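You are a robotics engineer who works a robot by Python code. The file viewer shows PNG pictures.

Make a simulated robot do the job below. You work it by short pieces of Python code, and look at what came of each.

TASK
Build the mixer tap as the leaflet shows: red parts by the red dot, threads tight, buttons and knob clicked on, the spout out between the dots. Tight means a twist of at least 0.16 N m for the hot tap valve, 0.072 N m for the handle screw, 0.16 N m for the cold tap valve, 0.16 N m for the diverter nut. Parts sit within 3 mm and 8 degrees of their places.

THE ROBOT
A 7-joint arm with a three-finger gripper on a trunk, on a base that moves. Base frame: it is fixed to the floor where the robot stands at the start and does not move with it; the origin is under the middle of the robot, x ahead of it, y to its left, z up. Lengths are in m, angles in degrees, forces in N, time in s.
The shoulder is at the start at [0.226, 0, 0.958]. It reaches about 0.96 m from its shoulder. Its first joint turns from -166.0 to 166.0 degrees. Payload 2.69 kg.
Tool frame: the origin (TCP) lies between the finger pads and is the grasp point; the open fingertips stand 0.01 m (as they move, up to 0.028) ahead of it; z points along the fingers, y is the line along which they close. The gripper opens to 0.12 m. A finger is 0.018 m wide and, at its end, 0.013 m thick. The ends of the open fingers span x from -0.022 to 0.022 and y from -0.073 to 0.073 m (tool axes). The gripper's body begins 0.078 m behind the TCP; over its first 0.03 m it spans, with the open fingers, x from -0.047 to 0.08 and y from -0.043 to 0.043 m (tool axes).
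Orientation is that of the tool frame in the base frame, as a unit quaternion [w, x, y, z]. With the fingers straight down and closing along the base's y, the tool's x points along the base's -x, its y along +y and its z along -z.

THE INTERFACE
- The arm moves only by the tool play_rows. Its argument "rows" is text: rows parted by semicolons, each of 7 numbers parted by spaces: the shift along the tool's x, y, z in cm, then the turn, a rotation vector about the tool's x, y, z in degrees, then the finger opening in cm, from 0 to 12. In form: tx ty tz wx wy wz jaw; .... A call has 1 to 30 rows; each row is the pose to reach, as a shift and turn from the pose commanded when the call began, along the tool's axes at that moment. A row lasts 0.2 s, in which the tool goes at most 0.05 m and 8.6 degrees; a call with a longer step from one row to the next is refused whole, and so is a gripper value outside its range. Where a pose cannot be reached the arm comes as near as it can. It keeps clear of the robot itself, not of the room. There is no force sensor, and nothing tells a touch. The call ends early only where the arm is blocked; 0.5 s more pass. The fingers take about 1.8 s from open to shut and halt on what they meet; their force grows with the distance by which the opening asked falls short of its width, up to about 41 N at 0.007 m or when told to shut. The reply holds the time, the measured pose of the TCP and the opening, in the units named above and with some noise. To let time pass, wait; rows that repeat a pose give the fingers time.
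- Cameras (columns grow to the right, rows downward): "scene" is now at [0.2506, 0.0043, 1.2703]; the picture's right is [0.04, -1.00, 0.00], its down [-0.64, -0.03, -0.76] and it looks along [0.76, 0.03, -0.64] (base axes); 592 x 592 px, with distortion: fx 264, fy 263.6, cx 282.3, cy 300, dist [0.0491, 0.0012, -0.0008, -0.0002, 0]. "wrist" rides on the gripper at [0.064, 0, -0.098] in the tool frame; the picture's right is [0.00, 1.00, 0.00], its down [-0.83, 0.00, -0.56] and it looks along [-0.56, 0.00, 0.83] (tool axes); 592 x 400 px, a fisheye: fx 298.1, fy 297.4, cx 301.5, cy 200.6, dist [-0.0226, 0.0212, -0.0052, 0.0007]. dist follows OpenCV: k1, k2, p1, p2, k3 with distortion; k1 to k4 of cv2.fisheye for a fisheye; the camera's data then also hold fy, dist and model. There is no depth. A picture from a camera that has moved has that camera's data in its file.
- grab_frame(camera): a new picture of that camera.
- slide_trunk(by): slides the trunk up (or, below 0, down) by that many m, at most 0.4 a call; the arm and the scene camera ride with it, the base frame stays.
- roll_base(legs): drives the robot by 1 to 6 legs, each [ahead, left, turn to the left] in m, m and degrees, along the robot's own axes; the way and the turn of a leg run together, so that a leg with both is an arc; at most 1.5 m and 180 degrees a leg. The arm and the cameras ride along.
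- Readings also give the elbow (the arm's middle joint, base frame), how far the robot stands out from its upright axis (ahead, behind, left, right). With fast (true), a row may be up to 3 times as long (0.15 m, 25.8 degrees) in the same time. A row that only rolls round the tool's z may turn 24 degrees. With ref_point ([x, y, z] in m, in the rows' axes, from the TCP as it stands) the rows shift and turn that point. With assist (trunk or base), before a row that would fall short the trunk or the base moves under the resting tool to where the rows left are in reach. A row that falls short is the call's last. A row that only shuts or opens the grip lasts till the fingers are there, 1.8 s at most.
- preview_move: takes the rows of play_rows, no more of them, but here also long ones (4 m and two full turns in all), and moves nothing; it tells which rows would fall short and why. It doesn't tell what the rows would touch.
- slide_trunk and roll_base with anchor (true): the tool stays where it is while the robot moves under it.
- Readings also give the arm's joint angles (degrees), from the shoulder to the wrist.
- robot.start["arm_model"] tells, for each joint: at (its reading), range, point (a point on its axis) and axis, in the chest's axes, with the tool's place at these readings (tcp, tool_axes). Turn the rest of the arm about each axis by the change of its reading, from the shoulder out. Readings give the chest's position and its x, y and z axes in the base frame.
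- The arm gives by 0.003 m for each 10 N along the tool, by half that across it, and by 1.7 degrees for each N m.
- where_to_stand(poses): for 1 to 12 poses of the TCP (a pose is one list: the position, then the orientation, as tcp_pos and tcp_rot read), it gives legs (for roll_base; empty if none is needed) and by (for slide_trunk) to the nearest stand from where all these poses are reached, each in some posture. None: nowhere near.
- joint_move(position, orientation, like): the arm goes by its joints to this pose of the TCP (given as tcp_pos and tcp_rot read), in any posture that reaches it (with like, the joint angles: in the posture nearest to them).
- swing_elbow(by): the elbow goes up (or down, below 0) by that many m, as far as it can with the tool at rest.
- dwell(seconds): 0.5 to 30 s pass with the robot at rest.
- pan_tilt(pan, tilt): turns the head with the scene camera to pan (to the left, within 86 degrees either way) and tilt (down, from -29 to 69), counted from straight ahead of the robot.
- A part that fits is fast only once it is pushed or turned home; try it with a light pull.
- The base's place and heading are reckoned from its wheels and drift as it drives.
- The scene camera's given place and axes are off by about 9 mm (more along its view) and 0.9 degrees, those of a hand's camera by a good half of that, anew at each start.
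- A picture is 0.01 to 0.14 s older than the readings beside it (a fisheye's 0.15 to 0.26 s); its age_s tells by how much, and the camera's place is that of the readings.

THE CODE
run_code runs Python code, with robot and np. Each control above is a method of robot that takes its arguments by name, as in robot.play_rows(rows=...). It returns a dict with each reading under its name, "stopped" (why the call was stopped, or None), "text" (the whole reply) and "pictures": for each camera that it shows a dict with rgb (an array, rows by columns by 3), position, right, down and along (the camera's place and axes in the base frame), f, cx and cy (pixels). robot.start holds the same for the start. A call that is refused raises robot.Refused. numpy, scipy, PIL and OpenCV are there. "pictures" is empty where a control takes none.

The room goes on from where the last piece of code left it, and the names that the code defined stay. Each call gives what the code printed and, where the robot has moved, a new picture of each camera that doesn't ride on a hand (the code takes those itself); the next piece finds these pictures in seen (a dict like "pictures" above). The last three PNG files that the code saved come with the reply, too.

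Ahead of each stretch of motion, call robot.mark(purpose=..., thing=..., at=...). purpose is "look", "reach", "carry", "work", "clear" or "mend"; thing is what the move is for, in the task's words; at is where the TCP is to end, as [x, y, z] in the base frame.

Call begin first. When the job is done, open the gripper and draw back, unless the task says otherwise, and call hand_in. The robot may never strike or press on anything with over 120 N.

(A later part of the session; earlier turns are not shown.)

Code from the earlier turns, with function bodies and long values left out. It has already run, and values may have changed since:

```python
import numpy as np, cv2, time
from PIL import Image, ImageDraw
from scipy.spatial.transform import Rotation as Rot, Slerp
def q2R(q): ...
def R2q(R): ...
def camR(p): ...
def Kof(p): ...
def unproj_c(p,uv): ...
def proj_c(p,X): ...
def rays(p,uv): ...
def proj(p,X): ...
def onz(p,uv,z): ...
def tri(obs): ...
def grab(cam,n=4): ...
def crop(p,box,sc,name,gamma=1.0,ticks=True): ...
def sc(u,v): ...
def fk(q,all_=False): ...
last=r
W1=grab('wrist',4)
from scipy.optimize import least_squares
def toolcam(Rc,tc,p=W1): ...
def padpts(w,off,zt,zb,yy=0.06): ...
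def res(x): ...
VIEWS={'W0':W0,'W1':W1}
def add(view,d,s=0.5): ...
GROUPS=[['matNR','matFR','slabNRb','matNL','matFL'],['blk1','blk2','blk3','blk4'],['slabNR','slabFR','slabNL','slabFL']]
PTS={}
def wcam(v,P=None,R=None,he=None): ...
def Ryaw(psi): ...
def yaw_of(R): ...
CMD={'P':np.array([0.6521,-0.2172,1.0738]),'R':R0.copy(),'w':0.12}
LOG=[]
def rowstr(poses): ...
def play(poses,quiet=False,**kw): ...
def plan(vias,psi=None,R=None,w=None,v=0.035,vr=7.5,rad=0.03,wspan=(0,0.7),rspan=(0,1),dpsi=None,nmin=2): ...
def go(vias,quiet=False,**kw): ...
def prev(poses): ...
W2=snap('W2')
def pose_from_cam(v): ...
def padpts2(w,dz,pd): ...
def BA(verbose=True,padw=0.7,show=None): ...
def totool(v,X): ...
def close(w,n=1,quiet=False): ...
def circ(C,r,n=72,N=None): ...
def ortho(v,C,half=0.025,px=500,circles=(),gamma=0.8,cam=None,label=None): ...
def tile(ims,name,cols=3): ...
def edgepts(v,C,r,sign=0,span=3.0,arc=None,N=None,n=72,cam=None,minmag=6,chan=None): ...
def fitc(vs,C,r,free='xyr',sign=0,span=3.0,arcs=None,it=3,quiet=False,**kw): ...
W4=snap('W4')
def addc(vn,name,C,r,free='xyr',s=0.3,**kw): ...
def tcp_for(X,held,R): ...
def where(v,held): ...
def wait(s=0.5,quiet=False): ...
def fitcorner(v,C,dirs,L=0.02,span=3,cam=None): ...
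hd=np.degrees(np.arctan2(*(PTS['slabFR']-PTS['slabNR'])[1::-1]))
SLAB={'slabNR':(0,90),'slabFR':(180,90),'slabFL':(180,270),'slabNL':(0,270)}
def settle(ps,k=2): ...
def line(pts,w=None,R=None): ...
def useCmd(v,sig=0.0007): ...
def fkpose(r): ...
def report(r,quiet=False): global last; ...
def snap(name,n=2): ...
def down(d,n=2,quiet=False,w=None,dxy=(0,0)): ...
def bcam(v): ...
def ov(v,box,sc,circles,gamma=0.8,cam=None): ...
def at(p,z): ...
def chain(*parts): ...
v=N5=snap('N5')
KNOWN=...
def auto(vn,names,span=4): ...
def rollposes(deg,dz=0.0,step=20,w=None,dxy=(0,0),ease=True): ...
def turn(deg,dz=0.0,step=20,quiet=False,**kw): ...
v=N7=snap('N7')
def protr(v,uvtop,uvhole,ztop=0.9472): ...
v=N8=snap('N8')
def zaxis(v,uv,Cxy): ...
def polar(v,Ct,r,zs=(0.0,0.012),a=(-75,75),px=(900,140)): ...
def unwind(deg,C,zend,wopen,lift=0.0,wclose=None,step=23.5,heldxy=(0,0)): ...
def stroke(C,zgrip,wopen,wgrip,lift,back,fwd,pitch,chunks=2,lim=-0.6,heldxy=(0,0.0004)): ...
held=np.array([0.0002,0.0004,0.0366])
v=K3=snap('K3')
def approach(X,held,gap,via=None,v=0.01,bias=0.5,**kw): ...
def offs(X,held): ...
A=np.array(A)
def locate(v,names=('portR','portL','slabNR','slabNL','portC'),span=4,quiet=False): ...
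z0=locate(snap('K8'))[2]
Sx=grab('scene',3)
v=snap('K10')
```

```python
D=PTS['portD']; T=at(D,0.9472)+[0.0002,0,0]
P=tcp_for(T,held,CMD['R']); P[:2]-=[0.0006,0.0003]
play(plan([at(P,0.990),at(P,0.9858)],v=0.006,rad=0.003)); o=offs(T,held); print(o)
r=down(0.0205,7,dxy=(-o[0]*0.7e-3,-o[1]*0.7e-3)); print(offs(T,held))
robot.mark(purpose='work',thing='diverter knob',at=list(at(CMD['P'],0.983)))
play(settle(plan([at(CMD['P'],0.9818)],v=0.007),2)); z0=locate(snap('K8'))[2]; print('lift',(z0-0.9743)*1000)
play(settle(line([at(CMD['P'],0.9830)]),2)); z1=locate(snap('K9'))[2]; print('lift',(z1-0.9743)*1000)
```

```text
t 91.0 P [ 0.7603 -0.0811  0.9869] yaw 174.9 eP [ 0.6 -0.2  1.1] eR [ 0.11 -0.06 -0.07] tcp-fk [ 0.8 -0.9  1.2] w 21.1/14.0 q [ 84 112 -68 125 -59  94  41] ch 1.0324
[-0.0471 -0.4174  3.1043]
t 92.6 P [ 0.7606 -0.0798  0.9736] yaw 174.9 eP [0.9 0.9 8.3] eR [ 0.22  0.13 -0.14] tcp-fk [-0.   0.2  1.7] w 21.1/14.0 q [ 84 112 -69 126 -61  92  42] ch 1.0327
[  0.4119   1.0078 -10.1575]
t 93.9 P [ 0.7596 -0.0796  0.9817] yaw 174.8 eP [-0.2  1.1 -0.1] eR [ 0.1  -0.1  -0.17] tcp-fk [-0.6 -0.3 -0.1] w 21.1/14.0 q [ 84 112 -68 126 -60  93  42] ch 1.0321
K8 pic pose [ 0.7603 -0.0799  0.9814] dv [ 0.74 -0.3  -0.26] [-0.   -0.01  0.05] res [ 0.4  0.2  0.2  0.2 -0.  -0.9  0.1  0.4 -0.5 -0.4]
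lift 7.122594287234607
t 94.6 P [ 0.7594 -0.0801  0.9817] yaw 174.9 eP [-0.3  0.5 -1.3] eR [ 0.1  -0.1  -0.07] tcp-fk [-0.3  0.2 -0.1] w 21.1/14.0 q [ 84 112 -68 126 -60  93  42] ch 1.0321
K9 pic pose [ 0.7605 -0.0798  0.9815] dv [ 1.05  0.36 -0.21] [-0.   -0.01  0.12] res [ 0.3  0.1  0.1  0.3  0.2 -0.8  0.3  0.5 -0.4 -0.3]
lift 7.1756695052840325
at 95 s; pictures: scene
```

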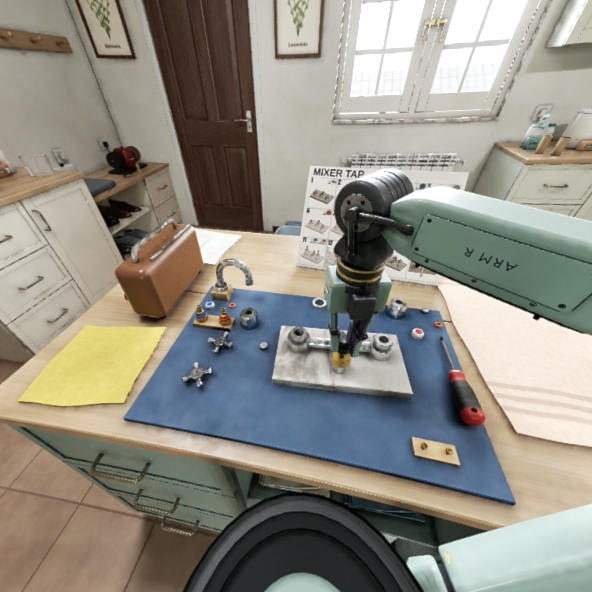

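```python
X,e=tri([(bcam(W4),np.array([469,169.5])),(bcam(K3),np.array([100.5,28.])),(bcam(W2),np.array([568.3,234.7]))]); print(X,e)
C,rd=fitc([W4,K3,W2],X,0.008,'xyzr',sign=-1)
PTS['discL']=C
cs=[(C,rd),(at(C,0.8677),rd,'red')]
def around(v,C,h=18,sc=10,cs=(),gamma=0.8):
    u=proj(bcam(v),C)[0]; return ov(v,(u[0]-h,u[1]-h,u[0]+h,u[1]+h),sc,cs,gamma)
X,e=tri([(bcam(W4),np.array([135,277.5])),(bcam(W2),np.array([239.5,326])),(bcam(W1),np.array([236.3,291.7]))]); print(X,e); PTS['discR']=X
cs2=[(X,rd),(at(X,0.8677),rd,'red')]
wr=PTS['washerR']; cs3=[(at(wr,0.871),0.008),(at(wr,0.8677),0.008,'red')]; print(wr)
tile([around(v,C,cs=cs) for v in (W4,W2,K3,N8)]+[around(v,X,cs=cs2) for v in (W4,W2)]+[around(v,wr,cs=cs3) for v in (W4,N5)],'a.png',4)
```

```text
[0.8229 0.0768 0.8776] [array([-0. , -0.5]), array([-0.1, -0.1]), array([-0.1,  0.3])]
fit C [0.8234 0.0776 0.8771] r 8.27 n 184 med px 0.22
[ 0.9564 -0.3188  0.8747] [array([-0. ,  0.4]), array([-0.3,  0.2]), array([ 0.2, -0.5])]
[ 0.9095 -0.335   0.8702]
at 95 s; pictures: a.png
```

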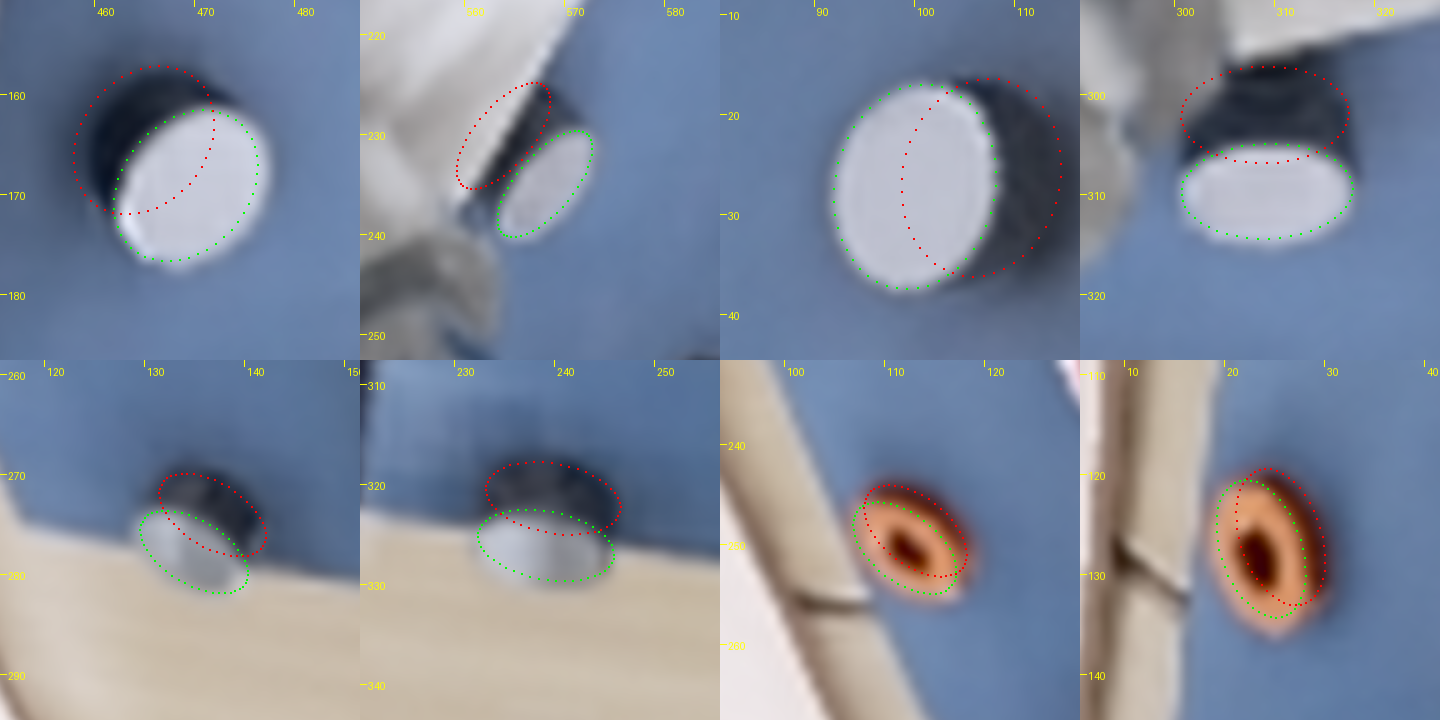

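```python
play(plan([at(CMD['P'],0.9722)],v=0.006))
robot.mark(purpose='clear',thing='diverter knob',at=list(CMD['P']))
close(0.031)
hov=at(PTS['discL'],0.920)
robot.mark(purpose='reach',thing='left grey disc',at=list(at(hov,0.9015)))
ps=settle(plan([at(CMD['P'],0.997),at(hov+[-0.005,-0.005,0],0.98),hov],w=0.027,rad=0.03,wspan=(0.3,0.8)),2); prev(ps); play(ps)
v=D1=snap('D1')
C,rd=fitc([v],PTS['discL'],0.0084,span=5,chan=[1,0,-0.5]); print(totool(v,C)*1000)
Sx=grab('scene',2)
tile([ortho(v,PTS['discL'],0.02,circles=[(C,rd),(at(C,0.8688),rd,'red')]),crop(v,(150,20,450,300),1.8,None),crop(Sx,(322,330,362,378),10,None,0.7)],'a.png')
```

```text
t 95.5 P [ 0.7599 -0.08    0.9744] yaw 175.0 eP [0.1 0.6 2.2] eR [ 0.16  0.22 -0.01] tcp-fk [-0.8  0.8  2.3] w 21.1/14.0 q [ 84 112 -69 126 -60  92  42] ch 1.0325
t 96.3 P [ 0.7598 -0.0802  0.9736] yaw 174.9 eP [0.1 0.4 1.4] eR [ 0.21  0.32 -0.09] tcp-fk [-0.1 -0.3  1.5] w 31.2/31.0 q [ 84 112 -69 127 -61  92  42] ch 1.0322
every row is in reach
t 98.8 P [0.8236 0.0768 0.9216] yaw 174.8 eP [ 0.1 -0.7  1.6] eR [ 0.    0.11 -0.15] tcp-fk [ 0.1 -0.6  0.3] w 26.8/27.0 q [ 53 110 -81 120 -69  88  63] ch 1.0327
fit C [0.8237 0.0781 0.8771] r 8.53 n 72 med px 0.12
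[ 0.1906 -1.2397 44.4961]
at 99 s; pictures: scene, a.png
```

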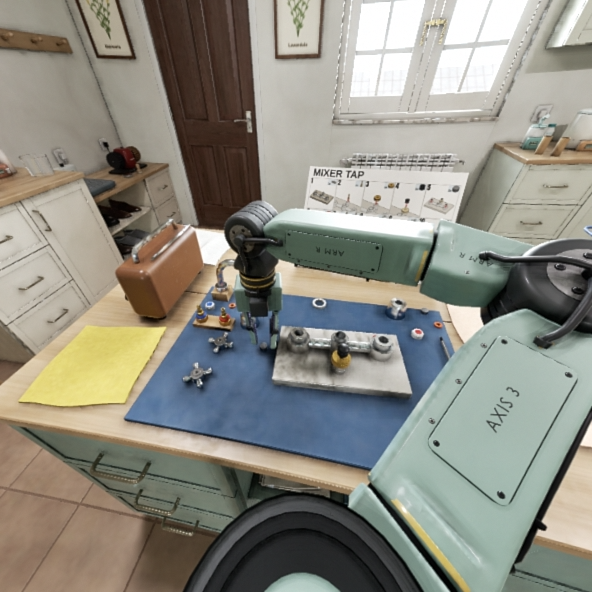

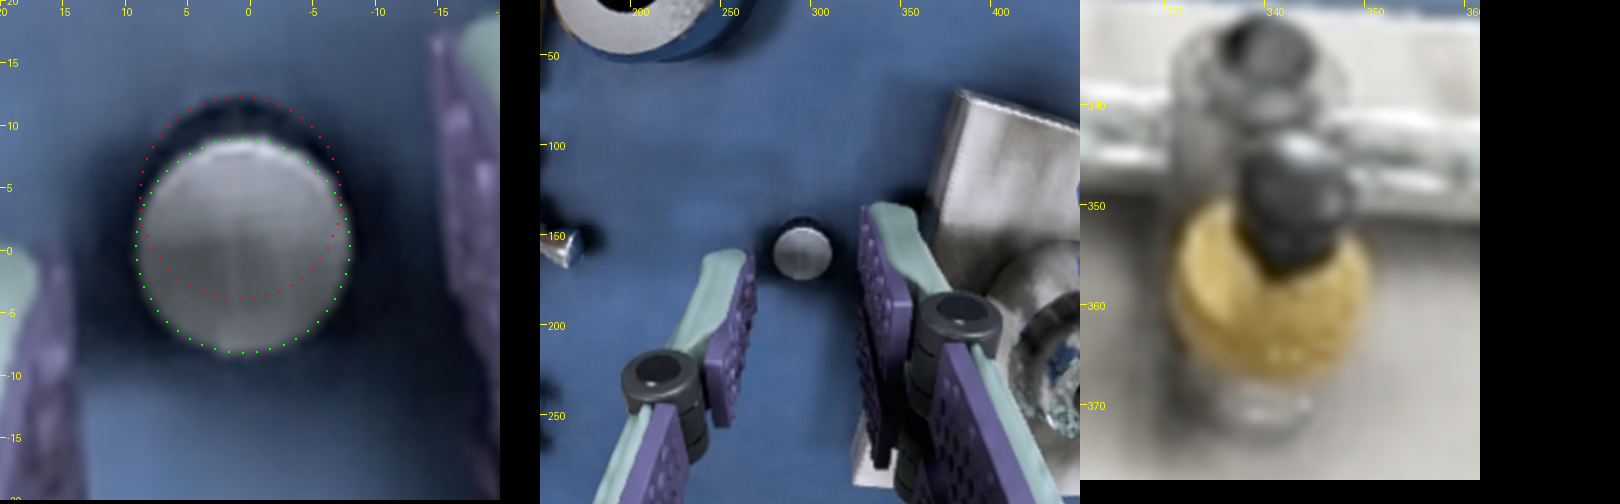

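```python
def pick(C,z,wpre,wgrip,heldxy=(0,0.0005),v=0.01,k=0.6,**kw):
    R=CMD['R'] if 'psi' not in kw else Ryaw(kw['psi'])
    g=at(np.array(C)-R@np.array([heldxy[0],heldxy[1],0]),z)-k*last['eP']*1e-3
    ps=plan([g],w=wpre,v=v,**kw); ps.append((g,ps[-1][1],wgrip)); return play(ps)
PTS['discL']=C.copy()
pick(C,0.9012,0.024,0.0125)
v=D2=snap('D2')
C,rd=fitc([v],at(v['P'],0.8771),0.0085,span=4,chan=[1,0,-0.5],arcs=[[(-60,60),(120,240)]]); print(totool(v,C)*1000)
tile([ortho(v,C,0.02,circles=[(C,rd),(at(C,0.8688),rd,'red')]),crop(v,(260,130,340,210),6,None)],'a.png')
```

```text
t 100.6 P [0.825  0.0801 0.9   ] yaw 174.9 eP [ 1.4  1.  -0.2] eR [ 0.02  0.03 -0.05] tcp-fk [ 0.3 -0.2  1.6] w 16.4/12.5 q [ 52 108 -84 120 -71  86  64] ch 1.0326
fit C [0.8236 0.0797 0.8771] r 8.59 n 49 med px 0.16
[-1.4103  0.2947 22.9267]
at 101 s; pictures: scene, a.png
```

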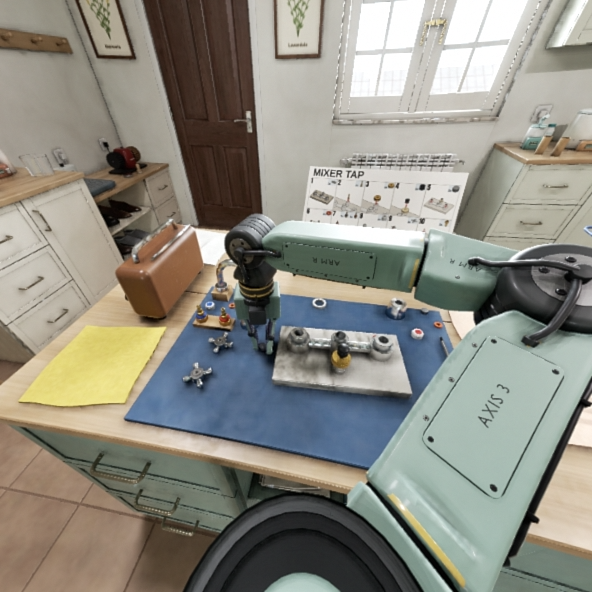

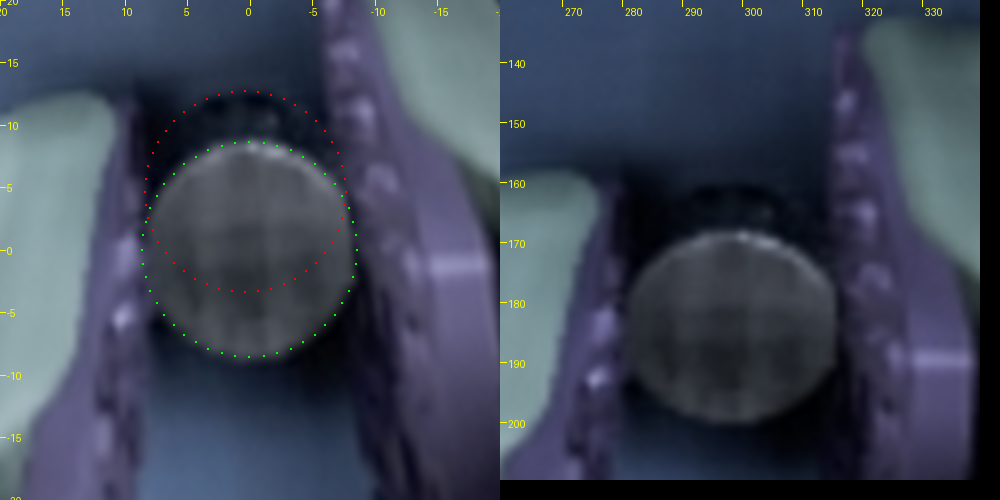

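```python
heldT=totool(D2,C); held=heldT+[0,0,0.008]
BIAS=np.array([0.0006,0.0003,0.0008])
def carry(X,held,gap,zc,psi=None,v=0.035,rad=0.03,pre=(),k=2,**kw):
    R=CMD['R'] if psi is None else Ryaw(psi)
    P=tcp_for(np.array(X)+[0,0,gap],held,R)-BIAS
    vias=[at(CMD['P'],zc),*pre,at(P,max(zc,P[2]+0.002)),P]
    return settle(plan(vias,psi=psi,v=v,rad=rad,**kw),k)
L=PTS['portL']; robot.mark(purpose='carry',thing='left grey disc',at=list(at(L,0.955)))
play(carry(L,held,0.004,0.978))
v=D3=snap('D3')
def lineup(v,X,rX,heldT,rH,arcH,signH=0,arcX=None,signX=1,show=True,half=0.022,chanH=None,extra=(),span=3.5):
    psi=yaw_of(v['R']); a0=(180-psi)%360   # heading of the camera's side
    Cx,_=fitc([v],X,rX,'xy',sign=signX,span=span,arcs=[arcX or [(a0-85,a0+85)]],quiet=False)
    Ch,_=fitc([v],where(v,heldT),rH,'xy',sign=signH,span=2.5,chan=chanH,arcs=[[(a0+a,a0+b) for a,b in arcH]],quiet=False)
    off=(Ch-Cx); print('held in tool',(totool(v,Ch)*1000).round(2),'target shift',((Cx-X)*1000).round(2),'offset',(off*1000).round(2))
    if show: tile([ortho(v,X,half,circles=[(Cx,rX),(Ch,rH,'red'),*extra])],'a.png')
    return off,Cx,Ch
off,Cx,Ch=lineup(v,L,0.0097,heldT,0.0086,[(-60,60),(120,240)],extra=[(L,0.0168,'cyan')])
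```

```text
t 102.6 P [0.8182 0.0019 0.9632] yaw 174.8 eP [-1.2  1.8  2.5] eR [-0.04  0.11 -0.22] tcp-fk [ 0.  -1.9  0.2] w 16.4/12.5 q [ 64 107 -73 119 -67  96  54] ch 1.0347
fit C [0.8171 0.     0.9266] r 9.70 n 28 med px 0.52
fit C [0.8169 0.0015 0.9402] r 8.60 n 46 med px 0.17
held in tool [-1.32  0.31 22.93] target shift [-1.52  0.1   0.  ] offset [-0.1   1.41 13.65]
at 103 s; pictures: scene, a.png
```

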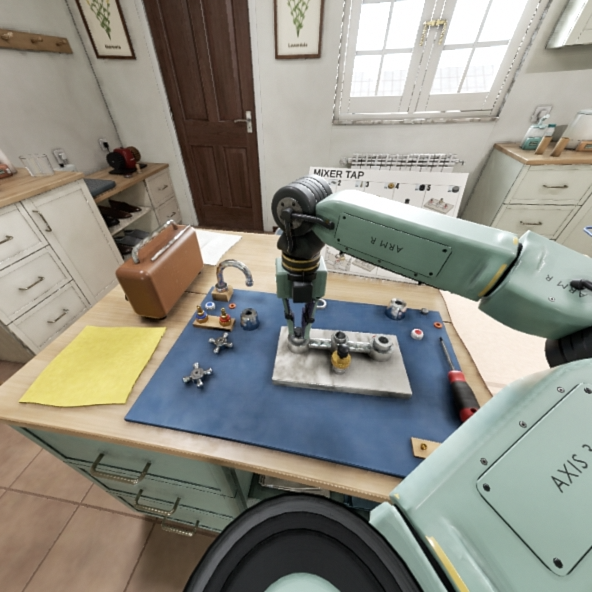

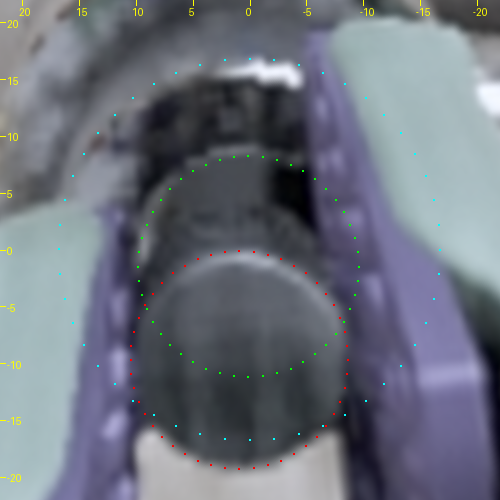

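```python
PTS['reddot']=onz(bcam(K3),(447.5,14),0.8857); PTS['bluedot']=onz(bcam(W2),(517.3,268.8),0.8857); print(PTS['reddot'],PTS['bluedot'])
auto('N7',['reddot']); auto('K3',['reddot']); auto('K8',['reddot','portR','portL','slabNL','slabNR','portC']); auto('W2',['bluedot'])
crop(D3,(0,0,592,400),1.8,'a.png')
```

```text
[ 0.8456 -0.1738  0.8857] [ 0.8606 -0.0006  0.8857]
reddot [-0.7 -1.7  0. ] r 8.01
reddot [0.2 0.4 0. ] r 7.89
reddot [-0.4  0.4  0. ] r 7.90
portR [-0.8  0.2  0. ] r 9.86
portL [-0.6  0.4  0. ] r 9.81
slabNL [-0.6  0.5  0. ]
slabNR [-1.5 -0.   0. ]
portC [-0.8  0.2  0. ] r 10.40
bluedot [-0.5 -0.1  0. ] r 7.41
at 103 s; pictures: a.png
```

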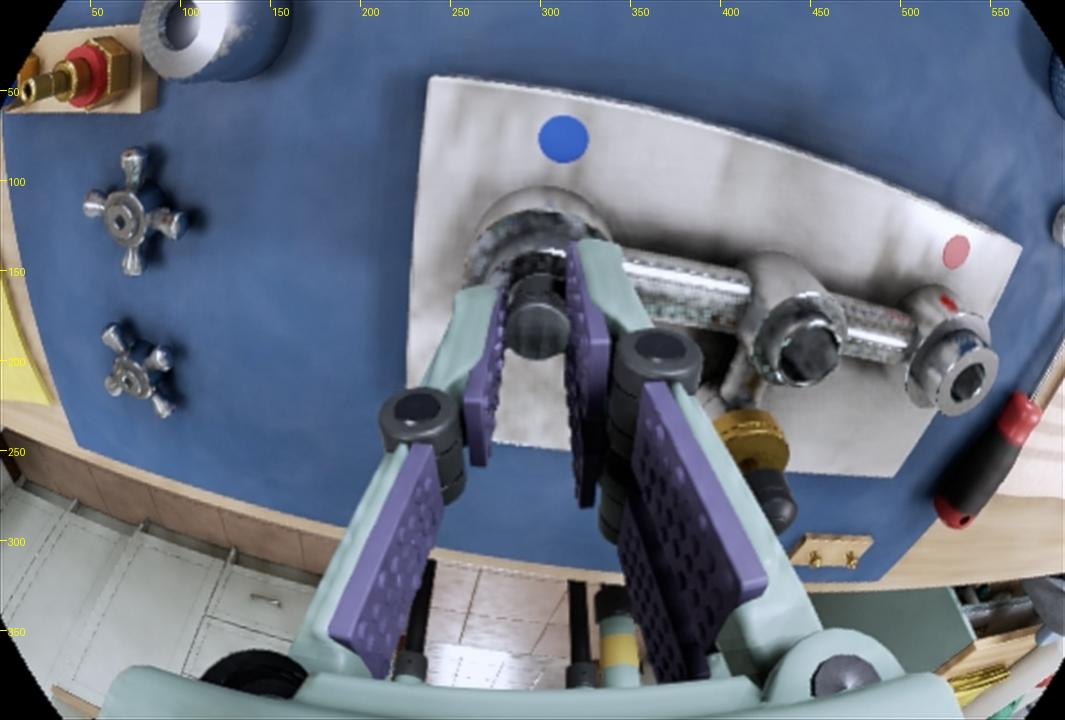

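```python
KNOWN['reddot']=(0.008,dict(chan=[-1,1,0],sign=1)); KNOWN['bluedot']=(0.008,dict(chan=[1,0,-1],sign=1))
auto('D3',['bluedot','reddot','slabFL','slabFR','portR','portC','slabNR'])
GROUPS[2]+=['reddot','bluedot']
for n in ('D3','K3','K8','N5','W5','W6'): VIEWS[n]['sig']=0.0008
BA(verbose=False,show=['portL','portR','portC','reddot','bluedot']); print(D3['dv'])
def trueP(v): dv=v.get('dv',np.zeros(6)); return v['P']+dv[:3],Rot.from_rotvec(dv[3:]).as_matrix()@v['R']
def wheret(v,h): P,R=trueP(v); return P+R@h
Ch,_=fitc([D3],where(D3,heldT),0.0086,'xy',span=2.5,arcs=[[(-60,60),(120,240)]]); heldT=totool(D3,Ch); held=heldT+[0,0,0.008]
print('offset',(wheret(D3,held)-PTS['portL'])*1000,'true-cmd',(trueP(D3)[0]-CMD['P'])*1000)
tile([ortho(D3,PTS['portL'],0.022,cam=bcam(D3),circles=[(PTS['portL'],0.0097),(PTS['portL'],0.0168,'cyan'),(wheret(D3,held),0.0086,'red')])],'a.png')
```

```text
bluedot [-2.7 -2.4  0. ] r 7.95
reddot [-0.6 -2.2  0. ] r 8.10
slabFL [-1.5  0.3  0. ]
slabFR [-0.7 -2.5  0. ]
portR [-1.2 -1.7  0. ] r 9.40
portC [-1.1 -0.5  0. ] r 10.87
slabNR [-2.3 -2.5  0. ]
HE rot [-0.11 -0.22  0.14] +- [0.06 0.09 0.1 ] t [ 69.66   1.51 -95.87] +- [0.26 0.21 0.61] pad [ 0.05 -0.07  1.79  0.3  -0.05  0.3   1.97  1.26]
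bluedot [ 0.8587 -0.0029  0.8865] [0.5 0.5 0.9]
portC [ 0.8121 -0.0848  0.9289] [0.4 0.3 0.8]
portL [0.8185 0.0002 0.9266] [0.4 0.5 0.8]
portR [ 0.8057 -0.17    0.9269] [0.4 0.5 0.8]
reddot [ 0.8457 -0.1734  0.8865] [0.4 0.5 0.9]
[ 0.0004 -0.0002 -0.0011  0.0005  0.0002 -0.0007]
fit C [0.817  0.0014 0.9402] r 8.60 n 48 med px 0.18
offset [-1.1292  1.1527  4.5543] true-cmd [-0.7751  1.6795  1.3526]
at 103 s; pictures: a.png
```

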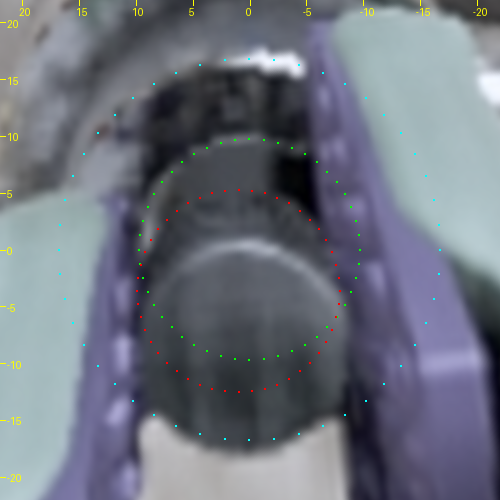

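```python
LM={'L':('bluedot','reddot','slabFL','slabFR','portR','portC')}
def nudge(off,dz,k=1.0,n=2,st=2,quiet=False):
    D_=np.array([-off[0]*k,-off[1]*k,dz]); P0=CMD['P'].copy()
    return play(settle(line([P0+D_*(j+1)/n for j in range(n)]),st),quiet)
def check(name,X,held,lm):
    v=snap(name); locate(v,lm,quiet=True); o=wheret(v,held)-X; print(name,'offset',(o*1000).round(2),'true-cmd',((trueP(v)[0]-CMD['P'])*1000).round(2)); return v,o
L=PTS['portL']; o=wheret(D3,held)-L
nudge(o,-0.0035,k=0.8)
v,o=check('D4',L,held,LM['L'])
```

```text
t 103.5 P [0.8199 0.0003 0.9593] yaw 174.9 eP [-0.4  1.2  2.1] eR [ 0.02  0.14 -0.13] tcp-fk [ 0.9 -0.4 -0.6] w 16.4/12.5 q [ 64 106 -74 119 -68  96  54] ch 1.0347
D4 offset [0.36 0.12 0.98] true-cmd [-0.19  1.54  1.27]
at 104 s; pictures: scene
```

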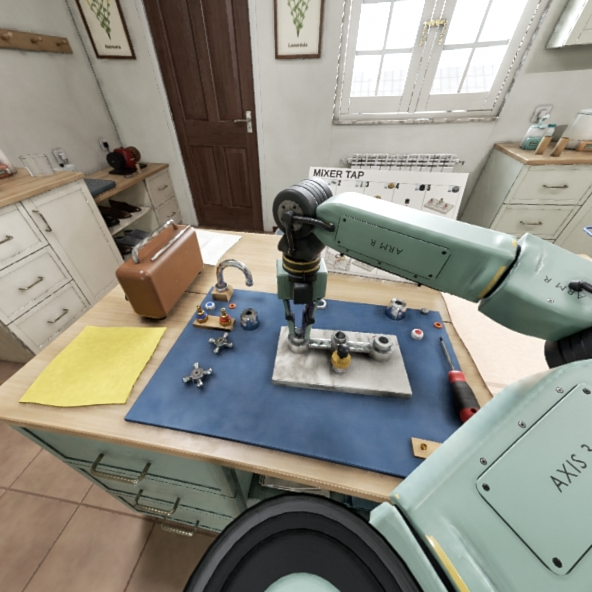

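```python
nudge(o,-0.0037,k=0.8,st=1)
v,o=check('D5',L,held,LM['L'])
if np.hypot(*o[:2])<0.001 and o[2]<-0.0015:
    robot.mark(purpose='clear',thing='left grey disc',at=list(CMD['P']))
    close(0.024)
    v=snap('D6'); tile([crop(VIEWS['D5'],(260,130,340,210),6,None,0.7),crop(v,(260,130,340,210),6,None,0.7)],'a.png')
```

```text
t 104.2 P [0.8205 0.001  0.9566] yaw 174.9 eP [0.6 1.9 3.1] eR [ 0.07 -0.01 -0.14] tcp-fk [-0.  -1.2  1.4] w 16.4/12.5 q [ 64 106 -74 119 -68  96  54] ch 1.0338
D5 offset [ 0.53  0.2  -0.58] true-cmd [0.34 1.74 3.41]
at 104 s; pictures: scene
```

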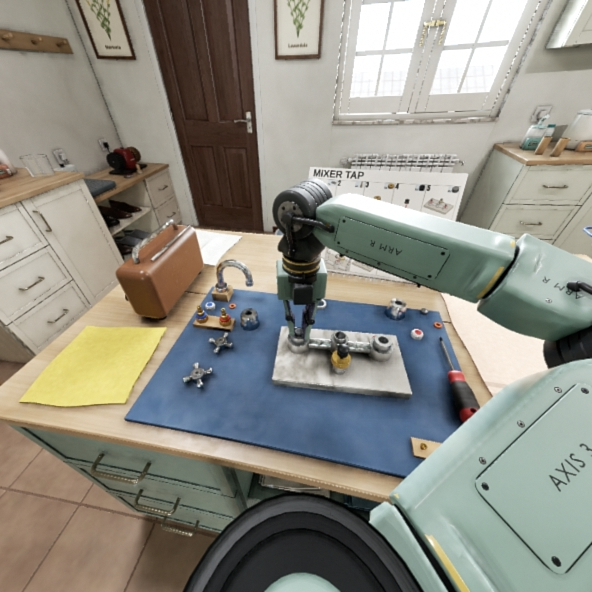

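```python
D5=VIEWS['D5']; D4=VIEWS['D4']
tile([ov(v,(265,130,335,210),7,[(L,0.0097),(L,0.0168,'cyan'),(wheret(v,held),0.0086,'red'),(wheret(v,heldT),0.0086,'yellow')],0.6) for v in (D3,D4,D5)],'a.png')
```

```text
at 104 s; pictures: a.png
```

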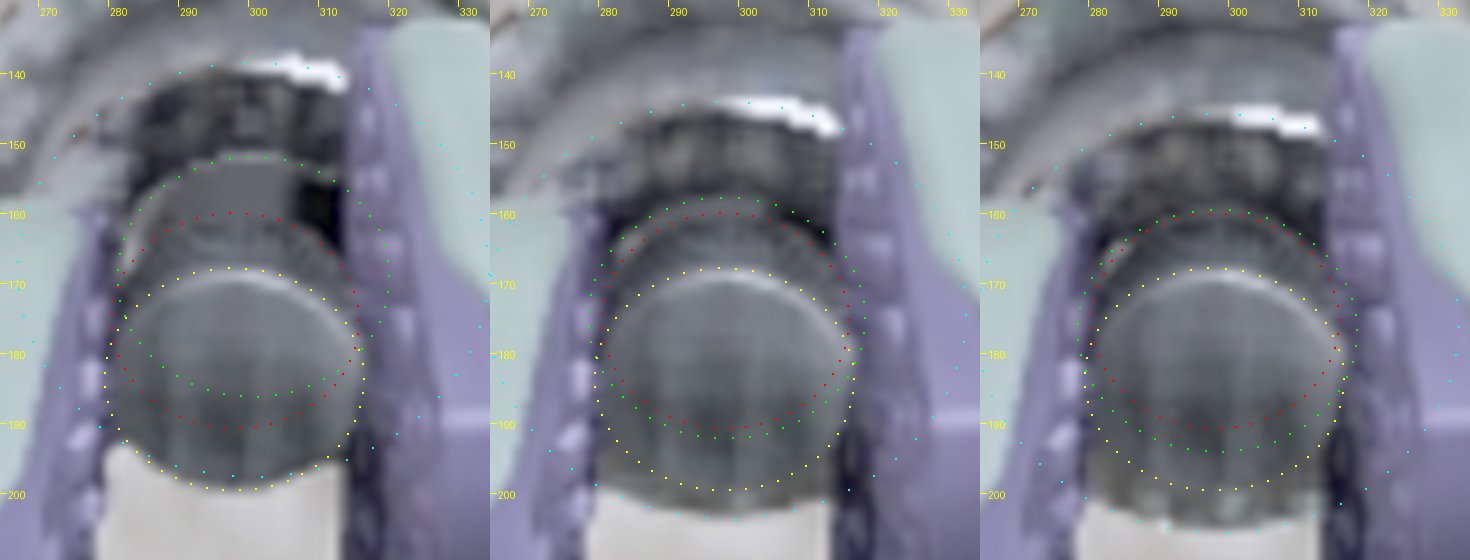

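```python
nudge(o*1.4,0.0,n=1,st=2)
v,o=check('D6',L,held,LM['L'])
```

```text
t 104.9 P [0.8202 0.0004 0.9565] yaw 174.9 eP [1.  1.7 3. ] eR [ 0.05  0.18 -0.14] tcp-fk [ 0.2 -0.6  1.5] w 16.4/12.5 q [ 64 106 -74 119 -68  95  54] ch 1.0336
D6 offset [ 0.42  0.16 -0.72] true-cmd [0.86 1.96 3.28]
at 105 s; pictures: scene
```

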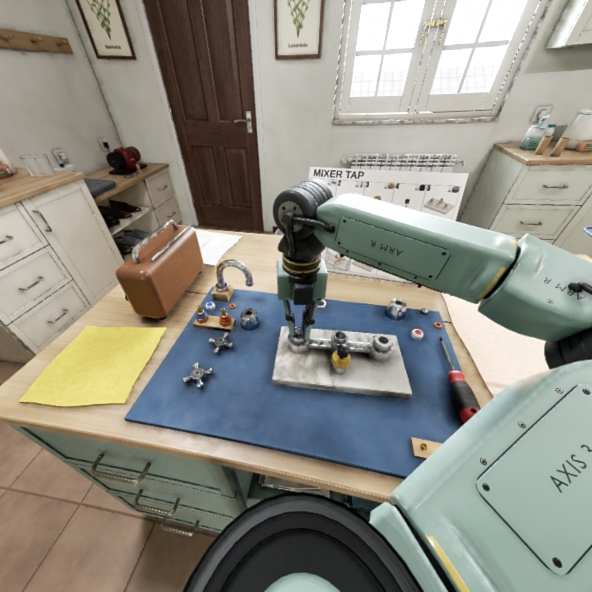

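```python
nudge([0,0],0.0019,n=1,st=2)
v,o=check('D7',L,held,LM['L'])
if np.hypot(*o[:2])<0.0007:
    robot.mark(purpose='clear',thing='left grey disc',at=list(CMD['P']))
    close(0.024)
    v=snap('D8'); tile([crop(VIEWS['D7'],(260,130,340,210),6,None,0.7),crop(v,(260,130,340,210),6,None,0.7)],'a.png')
```

```text
t 105.6 P [ 0.8196 -0.0004  0.9565] yaw 174.8 eP [0.4 0.8 1.1] eR [ 0.03  0.05 -0.15] tcp-fk [ 0.8 -0.3  1.5] w 16.4/12.5 q [ 64 106 -74 119 -68  96  54] ch 1.0336
D7 offset [ 0.45  0.03 -0.74] true-cmd [0.96 1.86 1.36]
t 106.2 P [0.8196 0.0003 0.9565] yaw 174.8 eP [0.4 1.5 1.1] eR [ 0.03  0.05 -0.15] tcp-fk [ 0.7 -0.6  1.8] w 23.2/24.0 q [ 64 106 -74 119 -68  96  54] ch 1.0336
at 106 s; pictures: scene, a.png
```

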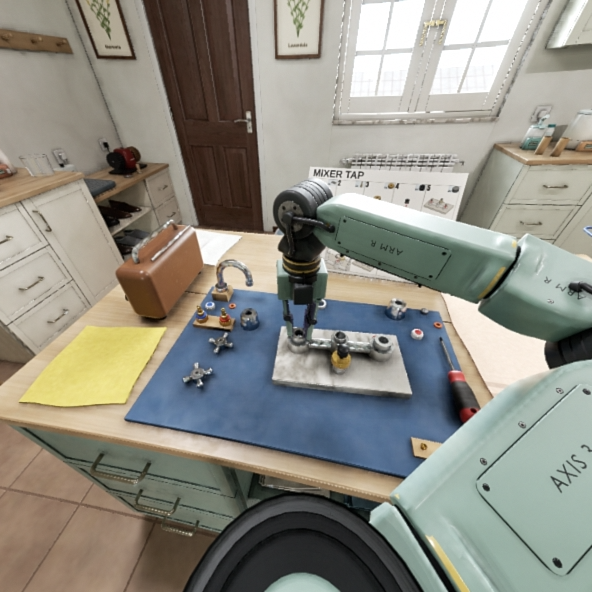

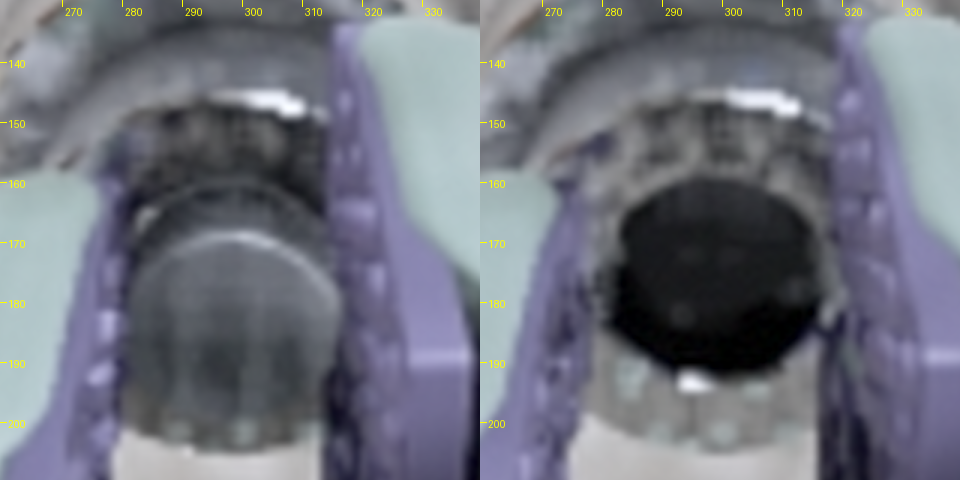

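```python
TIP=0.0298
def reach(C,zh,zc,psi=None,w=None,pre=(),rad=0.035,k=2,rspan=(0.15,0.95),wspan=(0.25,0.8),**kw):
    P=at(C,zh)-BIAS
    return settle(plan([at(CMD['P'],max(zc,CMD['P'][2]+0.002)),*pre,at(P,zc),P],psi=psi,w=w,rad=rad,rspan=rspan,wspan=wspan,**kw),k)
PTS['discR']=at(PTS['discR'],0.8765)
robot.mark(purpose='reach',thing='right grey disc',at=list(at(PTS['discR'],0.902)))
ps=reach(PTS['discR'],0.922,0.985,psi=90,w=0.027); prev(ps); play(ps)
v=E1=snap('E1')
C,rd=fitc([v],PTS['discR'],0.0085,span=6,chan=[1,0,-0.5]); print(totool(v,C)*1000)
tile([ortho(v,PTS['discR'],0.02,circles=[(C,rd),(at(C,0.8685),rd,'red')]),crop(v,(0,0,592,400),1.3,None)],'a.png')
```

```text
every row is in reach
t 110.9 P [ 0.9565 -0.3194  0.9213] yaw 90.0 eP [ 0.7 -0.2  0.1] eR [ 0.14  0.02 -0.03] tcp-fk [-1.4 -0.8  1.4] w 26.4/27.0 q [ 66 100 -85  69 -82  98 -86] ch 1.0338
fit C [ 0.954  -0.3183  0.8765] r 8.45 n 72 med px 0.14
[ 1.0848 -2.3615 44.8112]
at 111 s; pictures: scene, a.png
```

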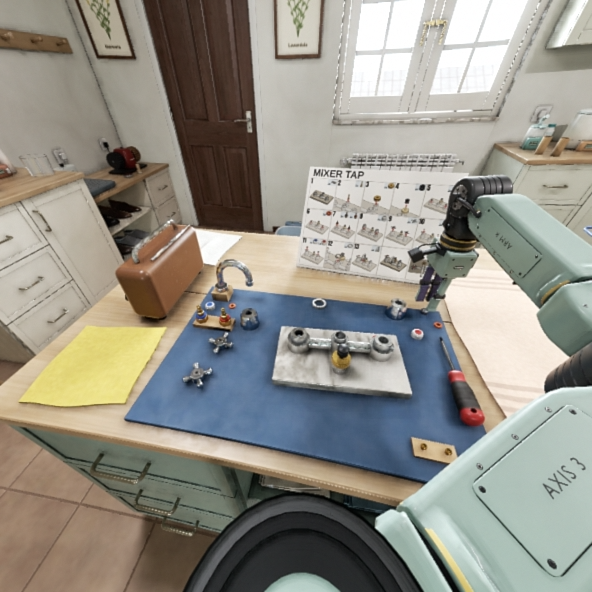

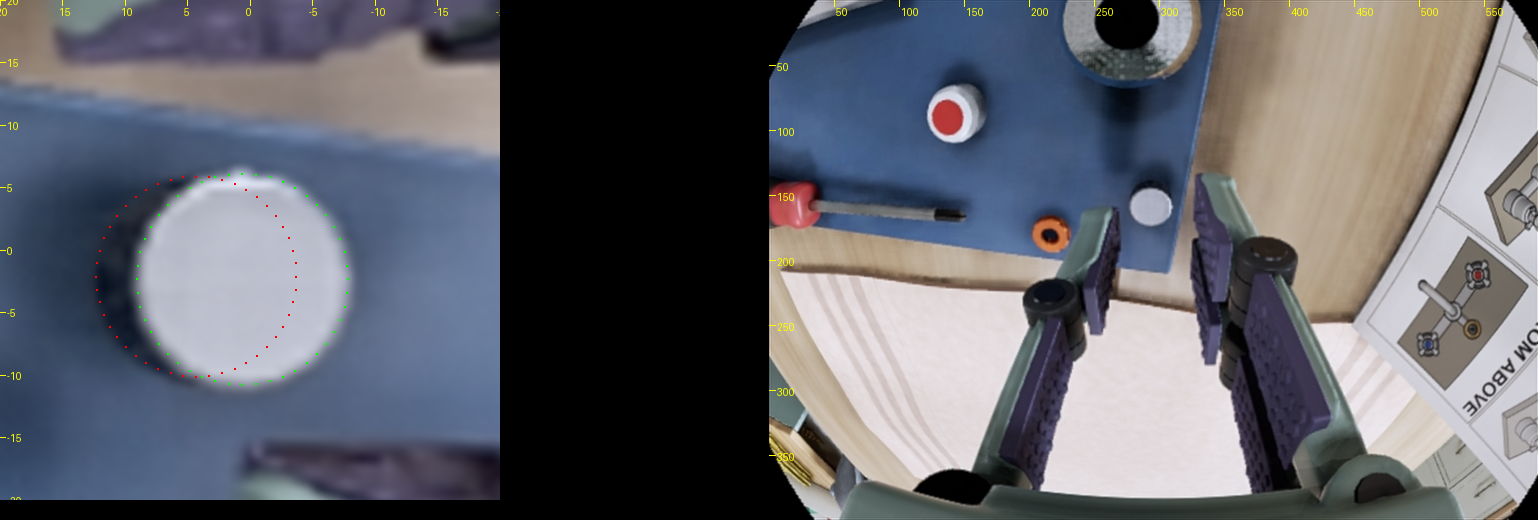

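```python
def planar(v,O,ex,ey,w,h,px):
    a=np.linspace(0,w,int(w*px)); b=np.linspace(0,h,int(h*px))
    X=(O+a[None,:,None]*ex+b[:,None,None]*ey).reshape(-1,3); uv=proj(bcam(v),X).reshape(len(b),len(a),2).astype(np.float32)
    return Image.fromarray(np.clip(cv2.remap(np.float32(v['rgb']),uv[...,0],uv[...,1],cv2.INTER_LANCZOS4),0,255).astype(np.uint8))
BR=onz(wcam(E1),(448,250),0.863); BL=onz(bcam(W1),(399,342.5),0.863); print(BR,BL)
ex=(BR-BL)/np.linalg.norm(BR-BL); nb=np.cross([0,0,1],ex); up=np.array([0,0,1])*np.cos(np.radians(17))+nb*np.sin(np.radians(17)); print(nb)
tile([planar(E1,BR-ex*0.17+up*0.1,ex,-up,0.175,0.105,6000)],'b.png')
PTS['discR']=at(C,0.876); PTS['washerR']=onz(wcam(E1),(217,179.5),0.8715); print(PTS['washerR'])
pick(C,0.9013,0.024,0.0125)
v=E2=snap('E2')
C,rd=fitc([v],at(v['P'],0.876),0.0085,span=4,chan=[1,0,-0.5],arcs=[[(30,150),(210,330)]]); heldT=totool(v,C); print(heldT*1000)
tile([ortho(v,C,0.02,circles=[(C,rd),(at(C,0.868),rd,'red')])],'a.png')
```

```text
[ 1.0739 -0.4001  0.863 ] [1.1703 0.003  0.863 ]
[ 0.9726 -0.2326  0.    ]
[ 0.9094 -0.3333  0.8715]
t 112.9 P [ 0.9541 -0.3194  0.9012] yaw 90.1 eP [ 0.9 -1.3 -0. ] eR [0.11 0.12 0.06] tcp-fk [-0.9 -0.2  0.4] w 16.4/12.5 q [ 67  99 -86  71 -83  97 -86] ch 1.0338
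fit C [ 0.9544 -0.3186  0.876 ] r 8.49 n 50 med px 0.15
[ 0.7663  0.4249 25.2113]
at 113 s; pictures: scene, b.png, a.png
```

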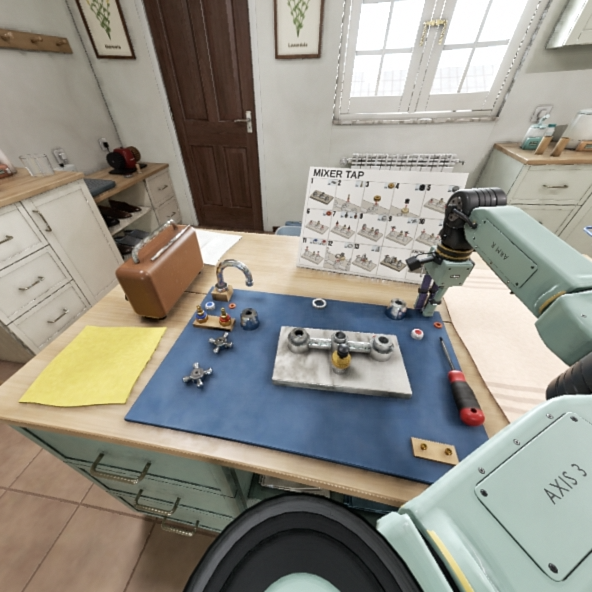

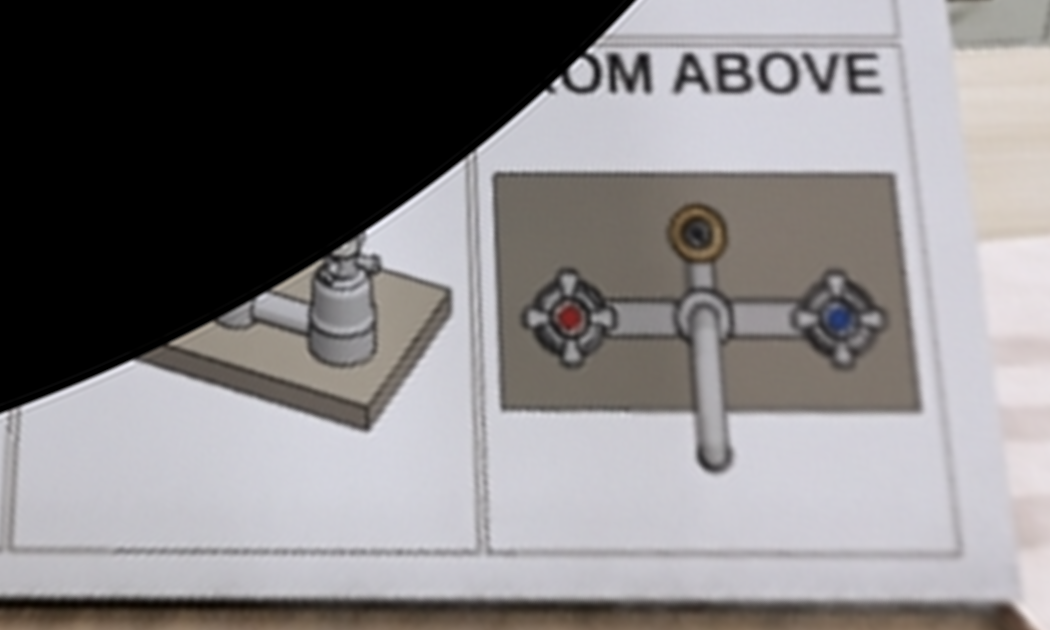

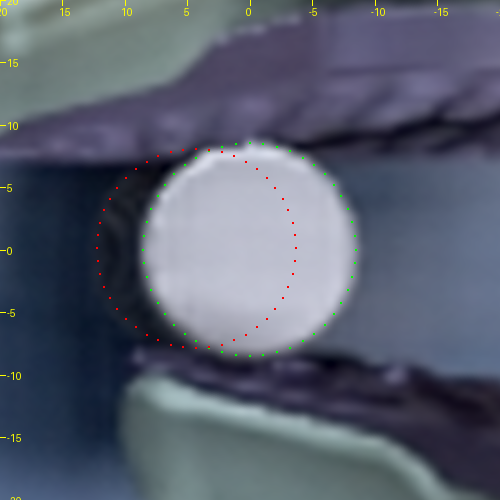

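```python
held=heldT+[0,0,0.008]
Rr=PTS['portR']; robot.mark(purpose='carry',thing='right grey disc',at=list(at(Rr,0.957)))
play(carry(Rr,held,0.003,0.978))
LM['R']=('reddot','slabFR','slabNR','redbtn')
v,o=check('E3',Rr,held,LM['R']); print(v['dv'])
Ch,_=fitc([v],where(v,heldT),0.0085,'xy',span=2.5,arcs=[[(30,150),(210,330)]]); print(totool(v,Ch)*1000)
def view_in(v,X,held,heldT,rX=0.0097,rH=0.0086,rO=0.0168): return ov(v,(260,125,340,210),6,[(X,rX),(X,rO,'cyan'),(wheret(v,held),rH,'red'),(wheret(v,heldT),rH,'yellow')],0.6)
tile([view_in(v,Rr,held,heldT),crop(v,(0,0,592,400),1.3,None)],'a.png')
```

```text
t 115.8 P [ 0.8052 -0.1691  0.9625] yaw 90.0 eP [0.5 1.9 0.2] eR [0.19 0.07 0.02] tcp-fk [0.6 0.1 0.6] w 16.4/12.5 q [ 84 104 -73 114 -70  99 -56] ch 1.0338
lost redbtn
E3 offset [-0.12  1.15  1.41] true-cmd [ 0.6   1.4  -0.79]
[ 0.0001 -0.0005 -0.001   0.0001  0.0003  0.    ]
fit C [ 0.8056 -0.1685  0.9373] r 8.50 n 48 med px 0.28
[ 0.6024  0.4707 25.2109]
at 116 s; pictures: scene, a.png
```

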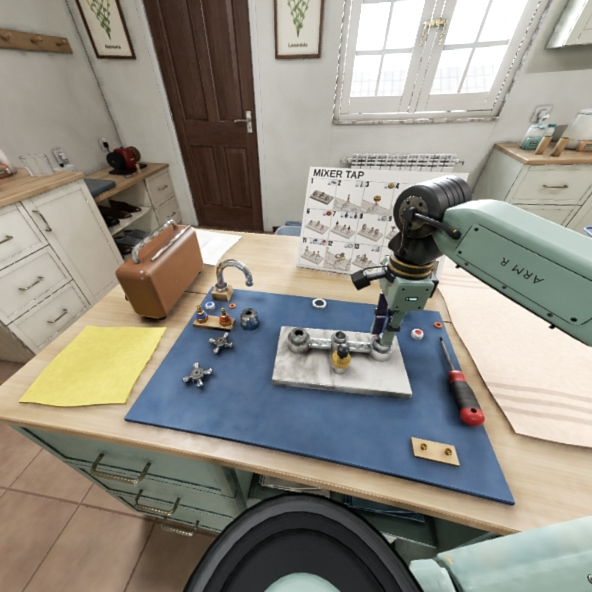

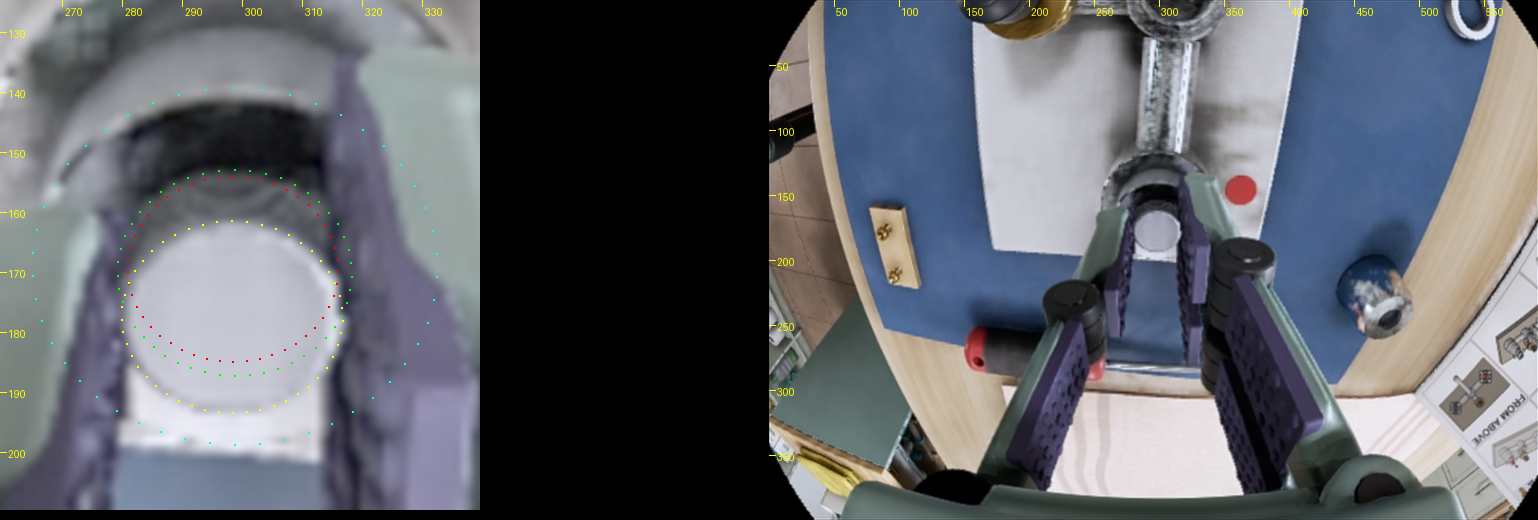

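```python
def locate(v,names,span=4,quiet=False):
    ob=[]; a0=(180-yaw_of(v['R']))%360
    for k in names:
        try:
            if isinstance(k,tuple):   # (point, radius, arcs from the camera's side)
                C,_=fitc([v],PTS[k[0]],k[1],'xy',span=3,quiet=True,arcs=[[(a0+a,a0+b) for a,b in k[2]]],n=144); ob.append((k[0],proj(wcam(v),C)[0],np.array([0.8,0.3]))); continue
            if k in SLAB:
                a,b=SLAB[k]; C=fitcorner(v,PTS[k],(hd+a,hd+b),L=0.012); s=0.6
            else:
                r_,kw=KNOWN[k]; C,_=fitc([v],PTS[k],r_,span=span,quiet=True,**kw); s=0.3
            ob.append((k,proj(wcam(v),C)[0],s))
        except Exception as e: print('lost',k)
    def res(x):
        c=wcam(v,v['P']+x[:3],Rot.from_rotvec(x[3:]).as_matrix()@v['R'])
        return np.r_[np.concatenate([(proj(c,PTS[k])[0]-u)/s for k,u,s in ob]),x[:3]/0.001,x[3:]/0.0015]
    o=least_squares(res,np.zeros(6),x_scale=1e-3,loss='soft_l1'); v['dv']=o.x
    if not quiet: print(v.get('name'),'pic pose',v['P']+o.x[:3],'dv',(o.x[:3]*1000).round(2),np.degrees(o.x[3:]).round(2),'res',o.fun[:-6].round(1))
    return v['P']+o.x[:3]
E3=VIEWS['E3']
C,ro=fitc([W4,K3,N7],PTS['portR'],0.0168,span=2.5)
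LM['R']=('reddot','slabNR',('portR',0.0166,[(-25,60),(155,205)]))
locate(E3,LM['R']); o=wheret(E3,held)-Rr; print(o*1000)
tile([view_in(E3,Rr,held,heldT,rO=0.0166)],'a.png')
```

```text
fit C [ 0.8056 -0.1698  0.9269] r 16.51 n 187 med px 0.91
E3 pic pose [ 0.8053 -0.1693  0.9618] dv [ 0.15 -0.11 -0.7 ] [-0.03  0.   -0.  ] res [-0.2  1.2  0.2  0.7  0.3 -1.4]
[-0.0486  1.5037  1.706 ]
at 116 s; pictures: a.png
```

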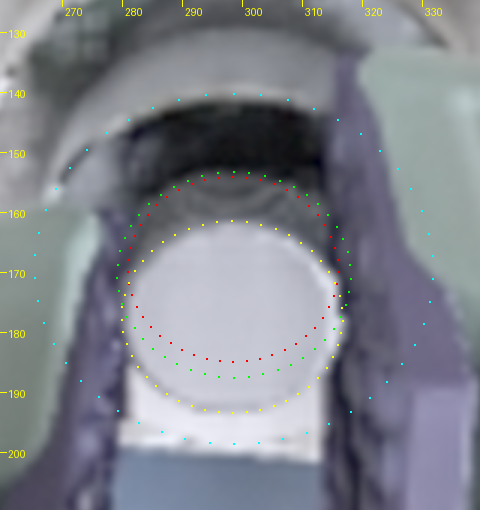

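```python
nudge(o,-0.001,k=0.9,n=1)
v,o=check('E4',Rr,held,LM['R'])
if np.hypot(*o[:2])<0.0009:
    nudge(o,-(o[2]+held[2]-TIP-0.0006),k=0.7,st=1)
    v,o=check('E5',Rr,held,LM['R'])
    if np.hypot(*o[:2])<0.0009 and o[2]<-0.001:
        robot.mark(purpose='clear',thing='right grey disc',at=list(CMD['P']))
        close(0.024); v=snap('E6')
tile([view_in(VIEWS[n],Rr,held,heldT) for n in ('E4','E5','E6') if n in VIEWS],'a.png')
```

```text
t 116.5 P [ 0.8054 -0.1715  0.9626] yaw 90.1 eP [0.7 0.9 1.2] eR [0.1  0.15 0.12] tcp-fk [0.3 0.2 0.5] w 16.4/12.5 q [ 85 104 -73 114 -70  99 -56] ch 1.0338
E4 offset [ 0.21 -0.65  1.95] true-cmd [0.83 0.93 0.75]
t 117.2 P [ 0.8052 -0.1713  0.9576] yaw 90.0 eP [0.7 0.6 1. ] eR [0.17 0.04 0.05] tcp-fk [ 0.1 -0.8  0.1] w 16.4/12.5 q [ 85 104 -74 115 -70  98 -56] ch 1.0338
E5 offset [ 0.51 -0.76 -2.1 ] true-cmd [1.32 0.43 1.46]
at 117 s; pictures: scene, a.png
```

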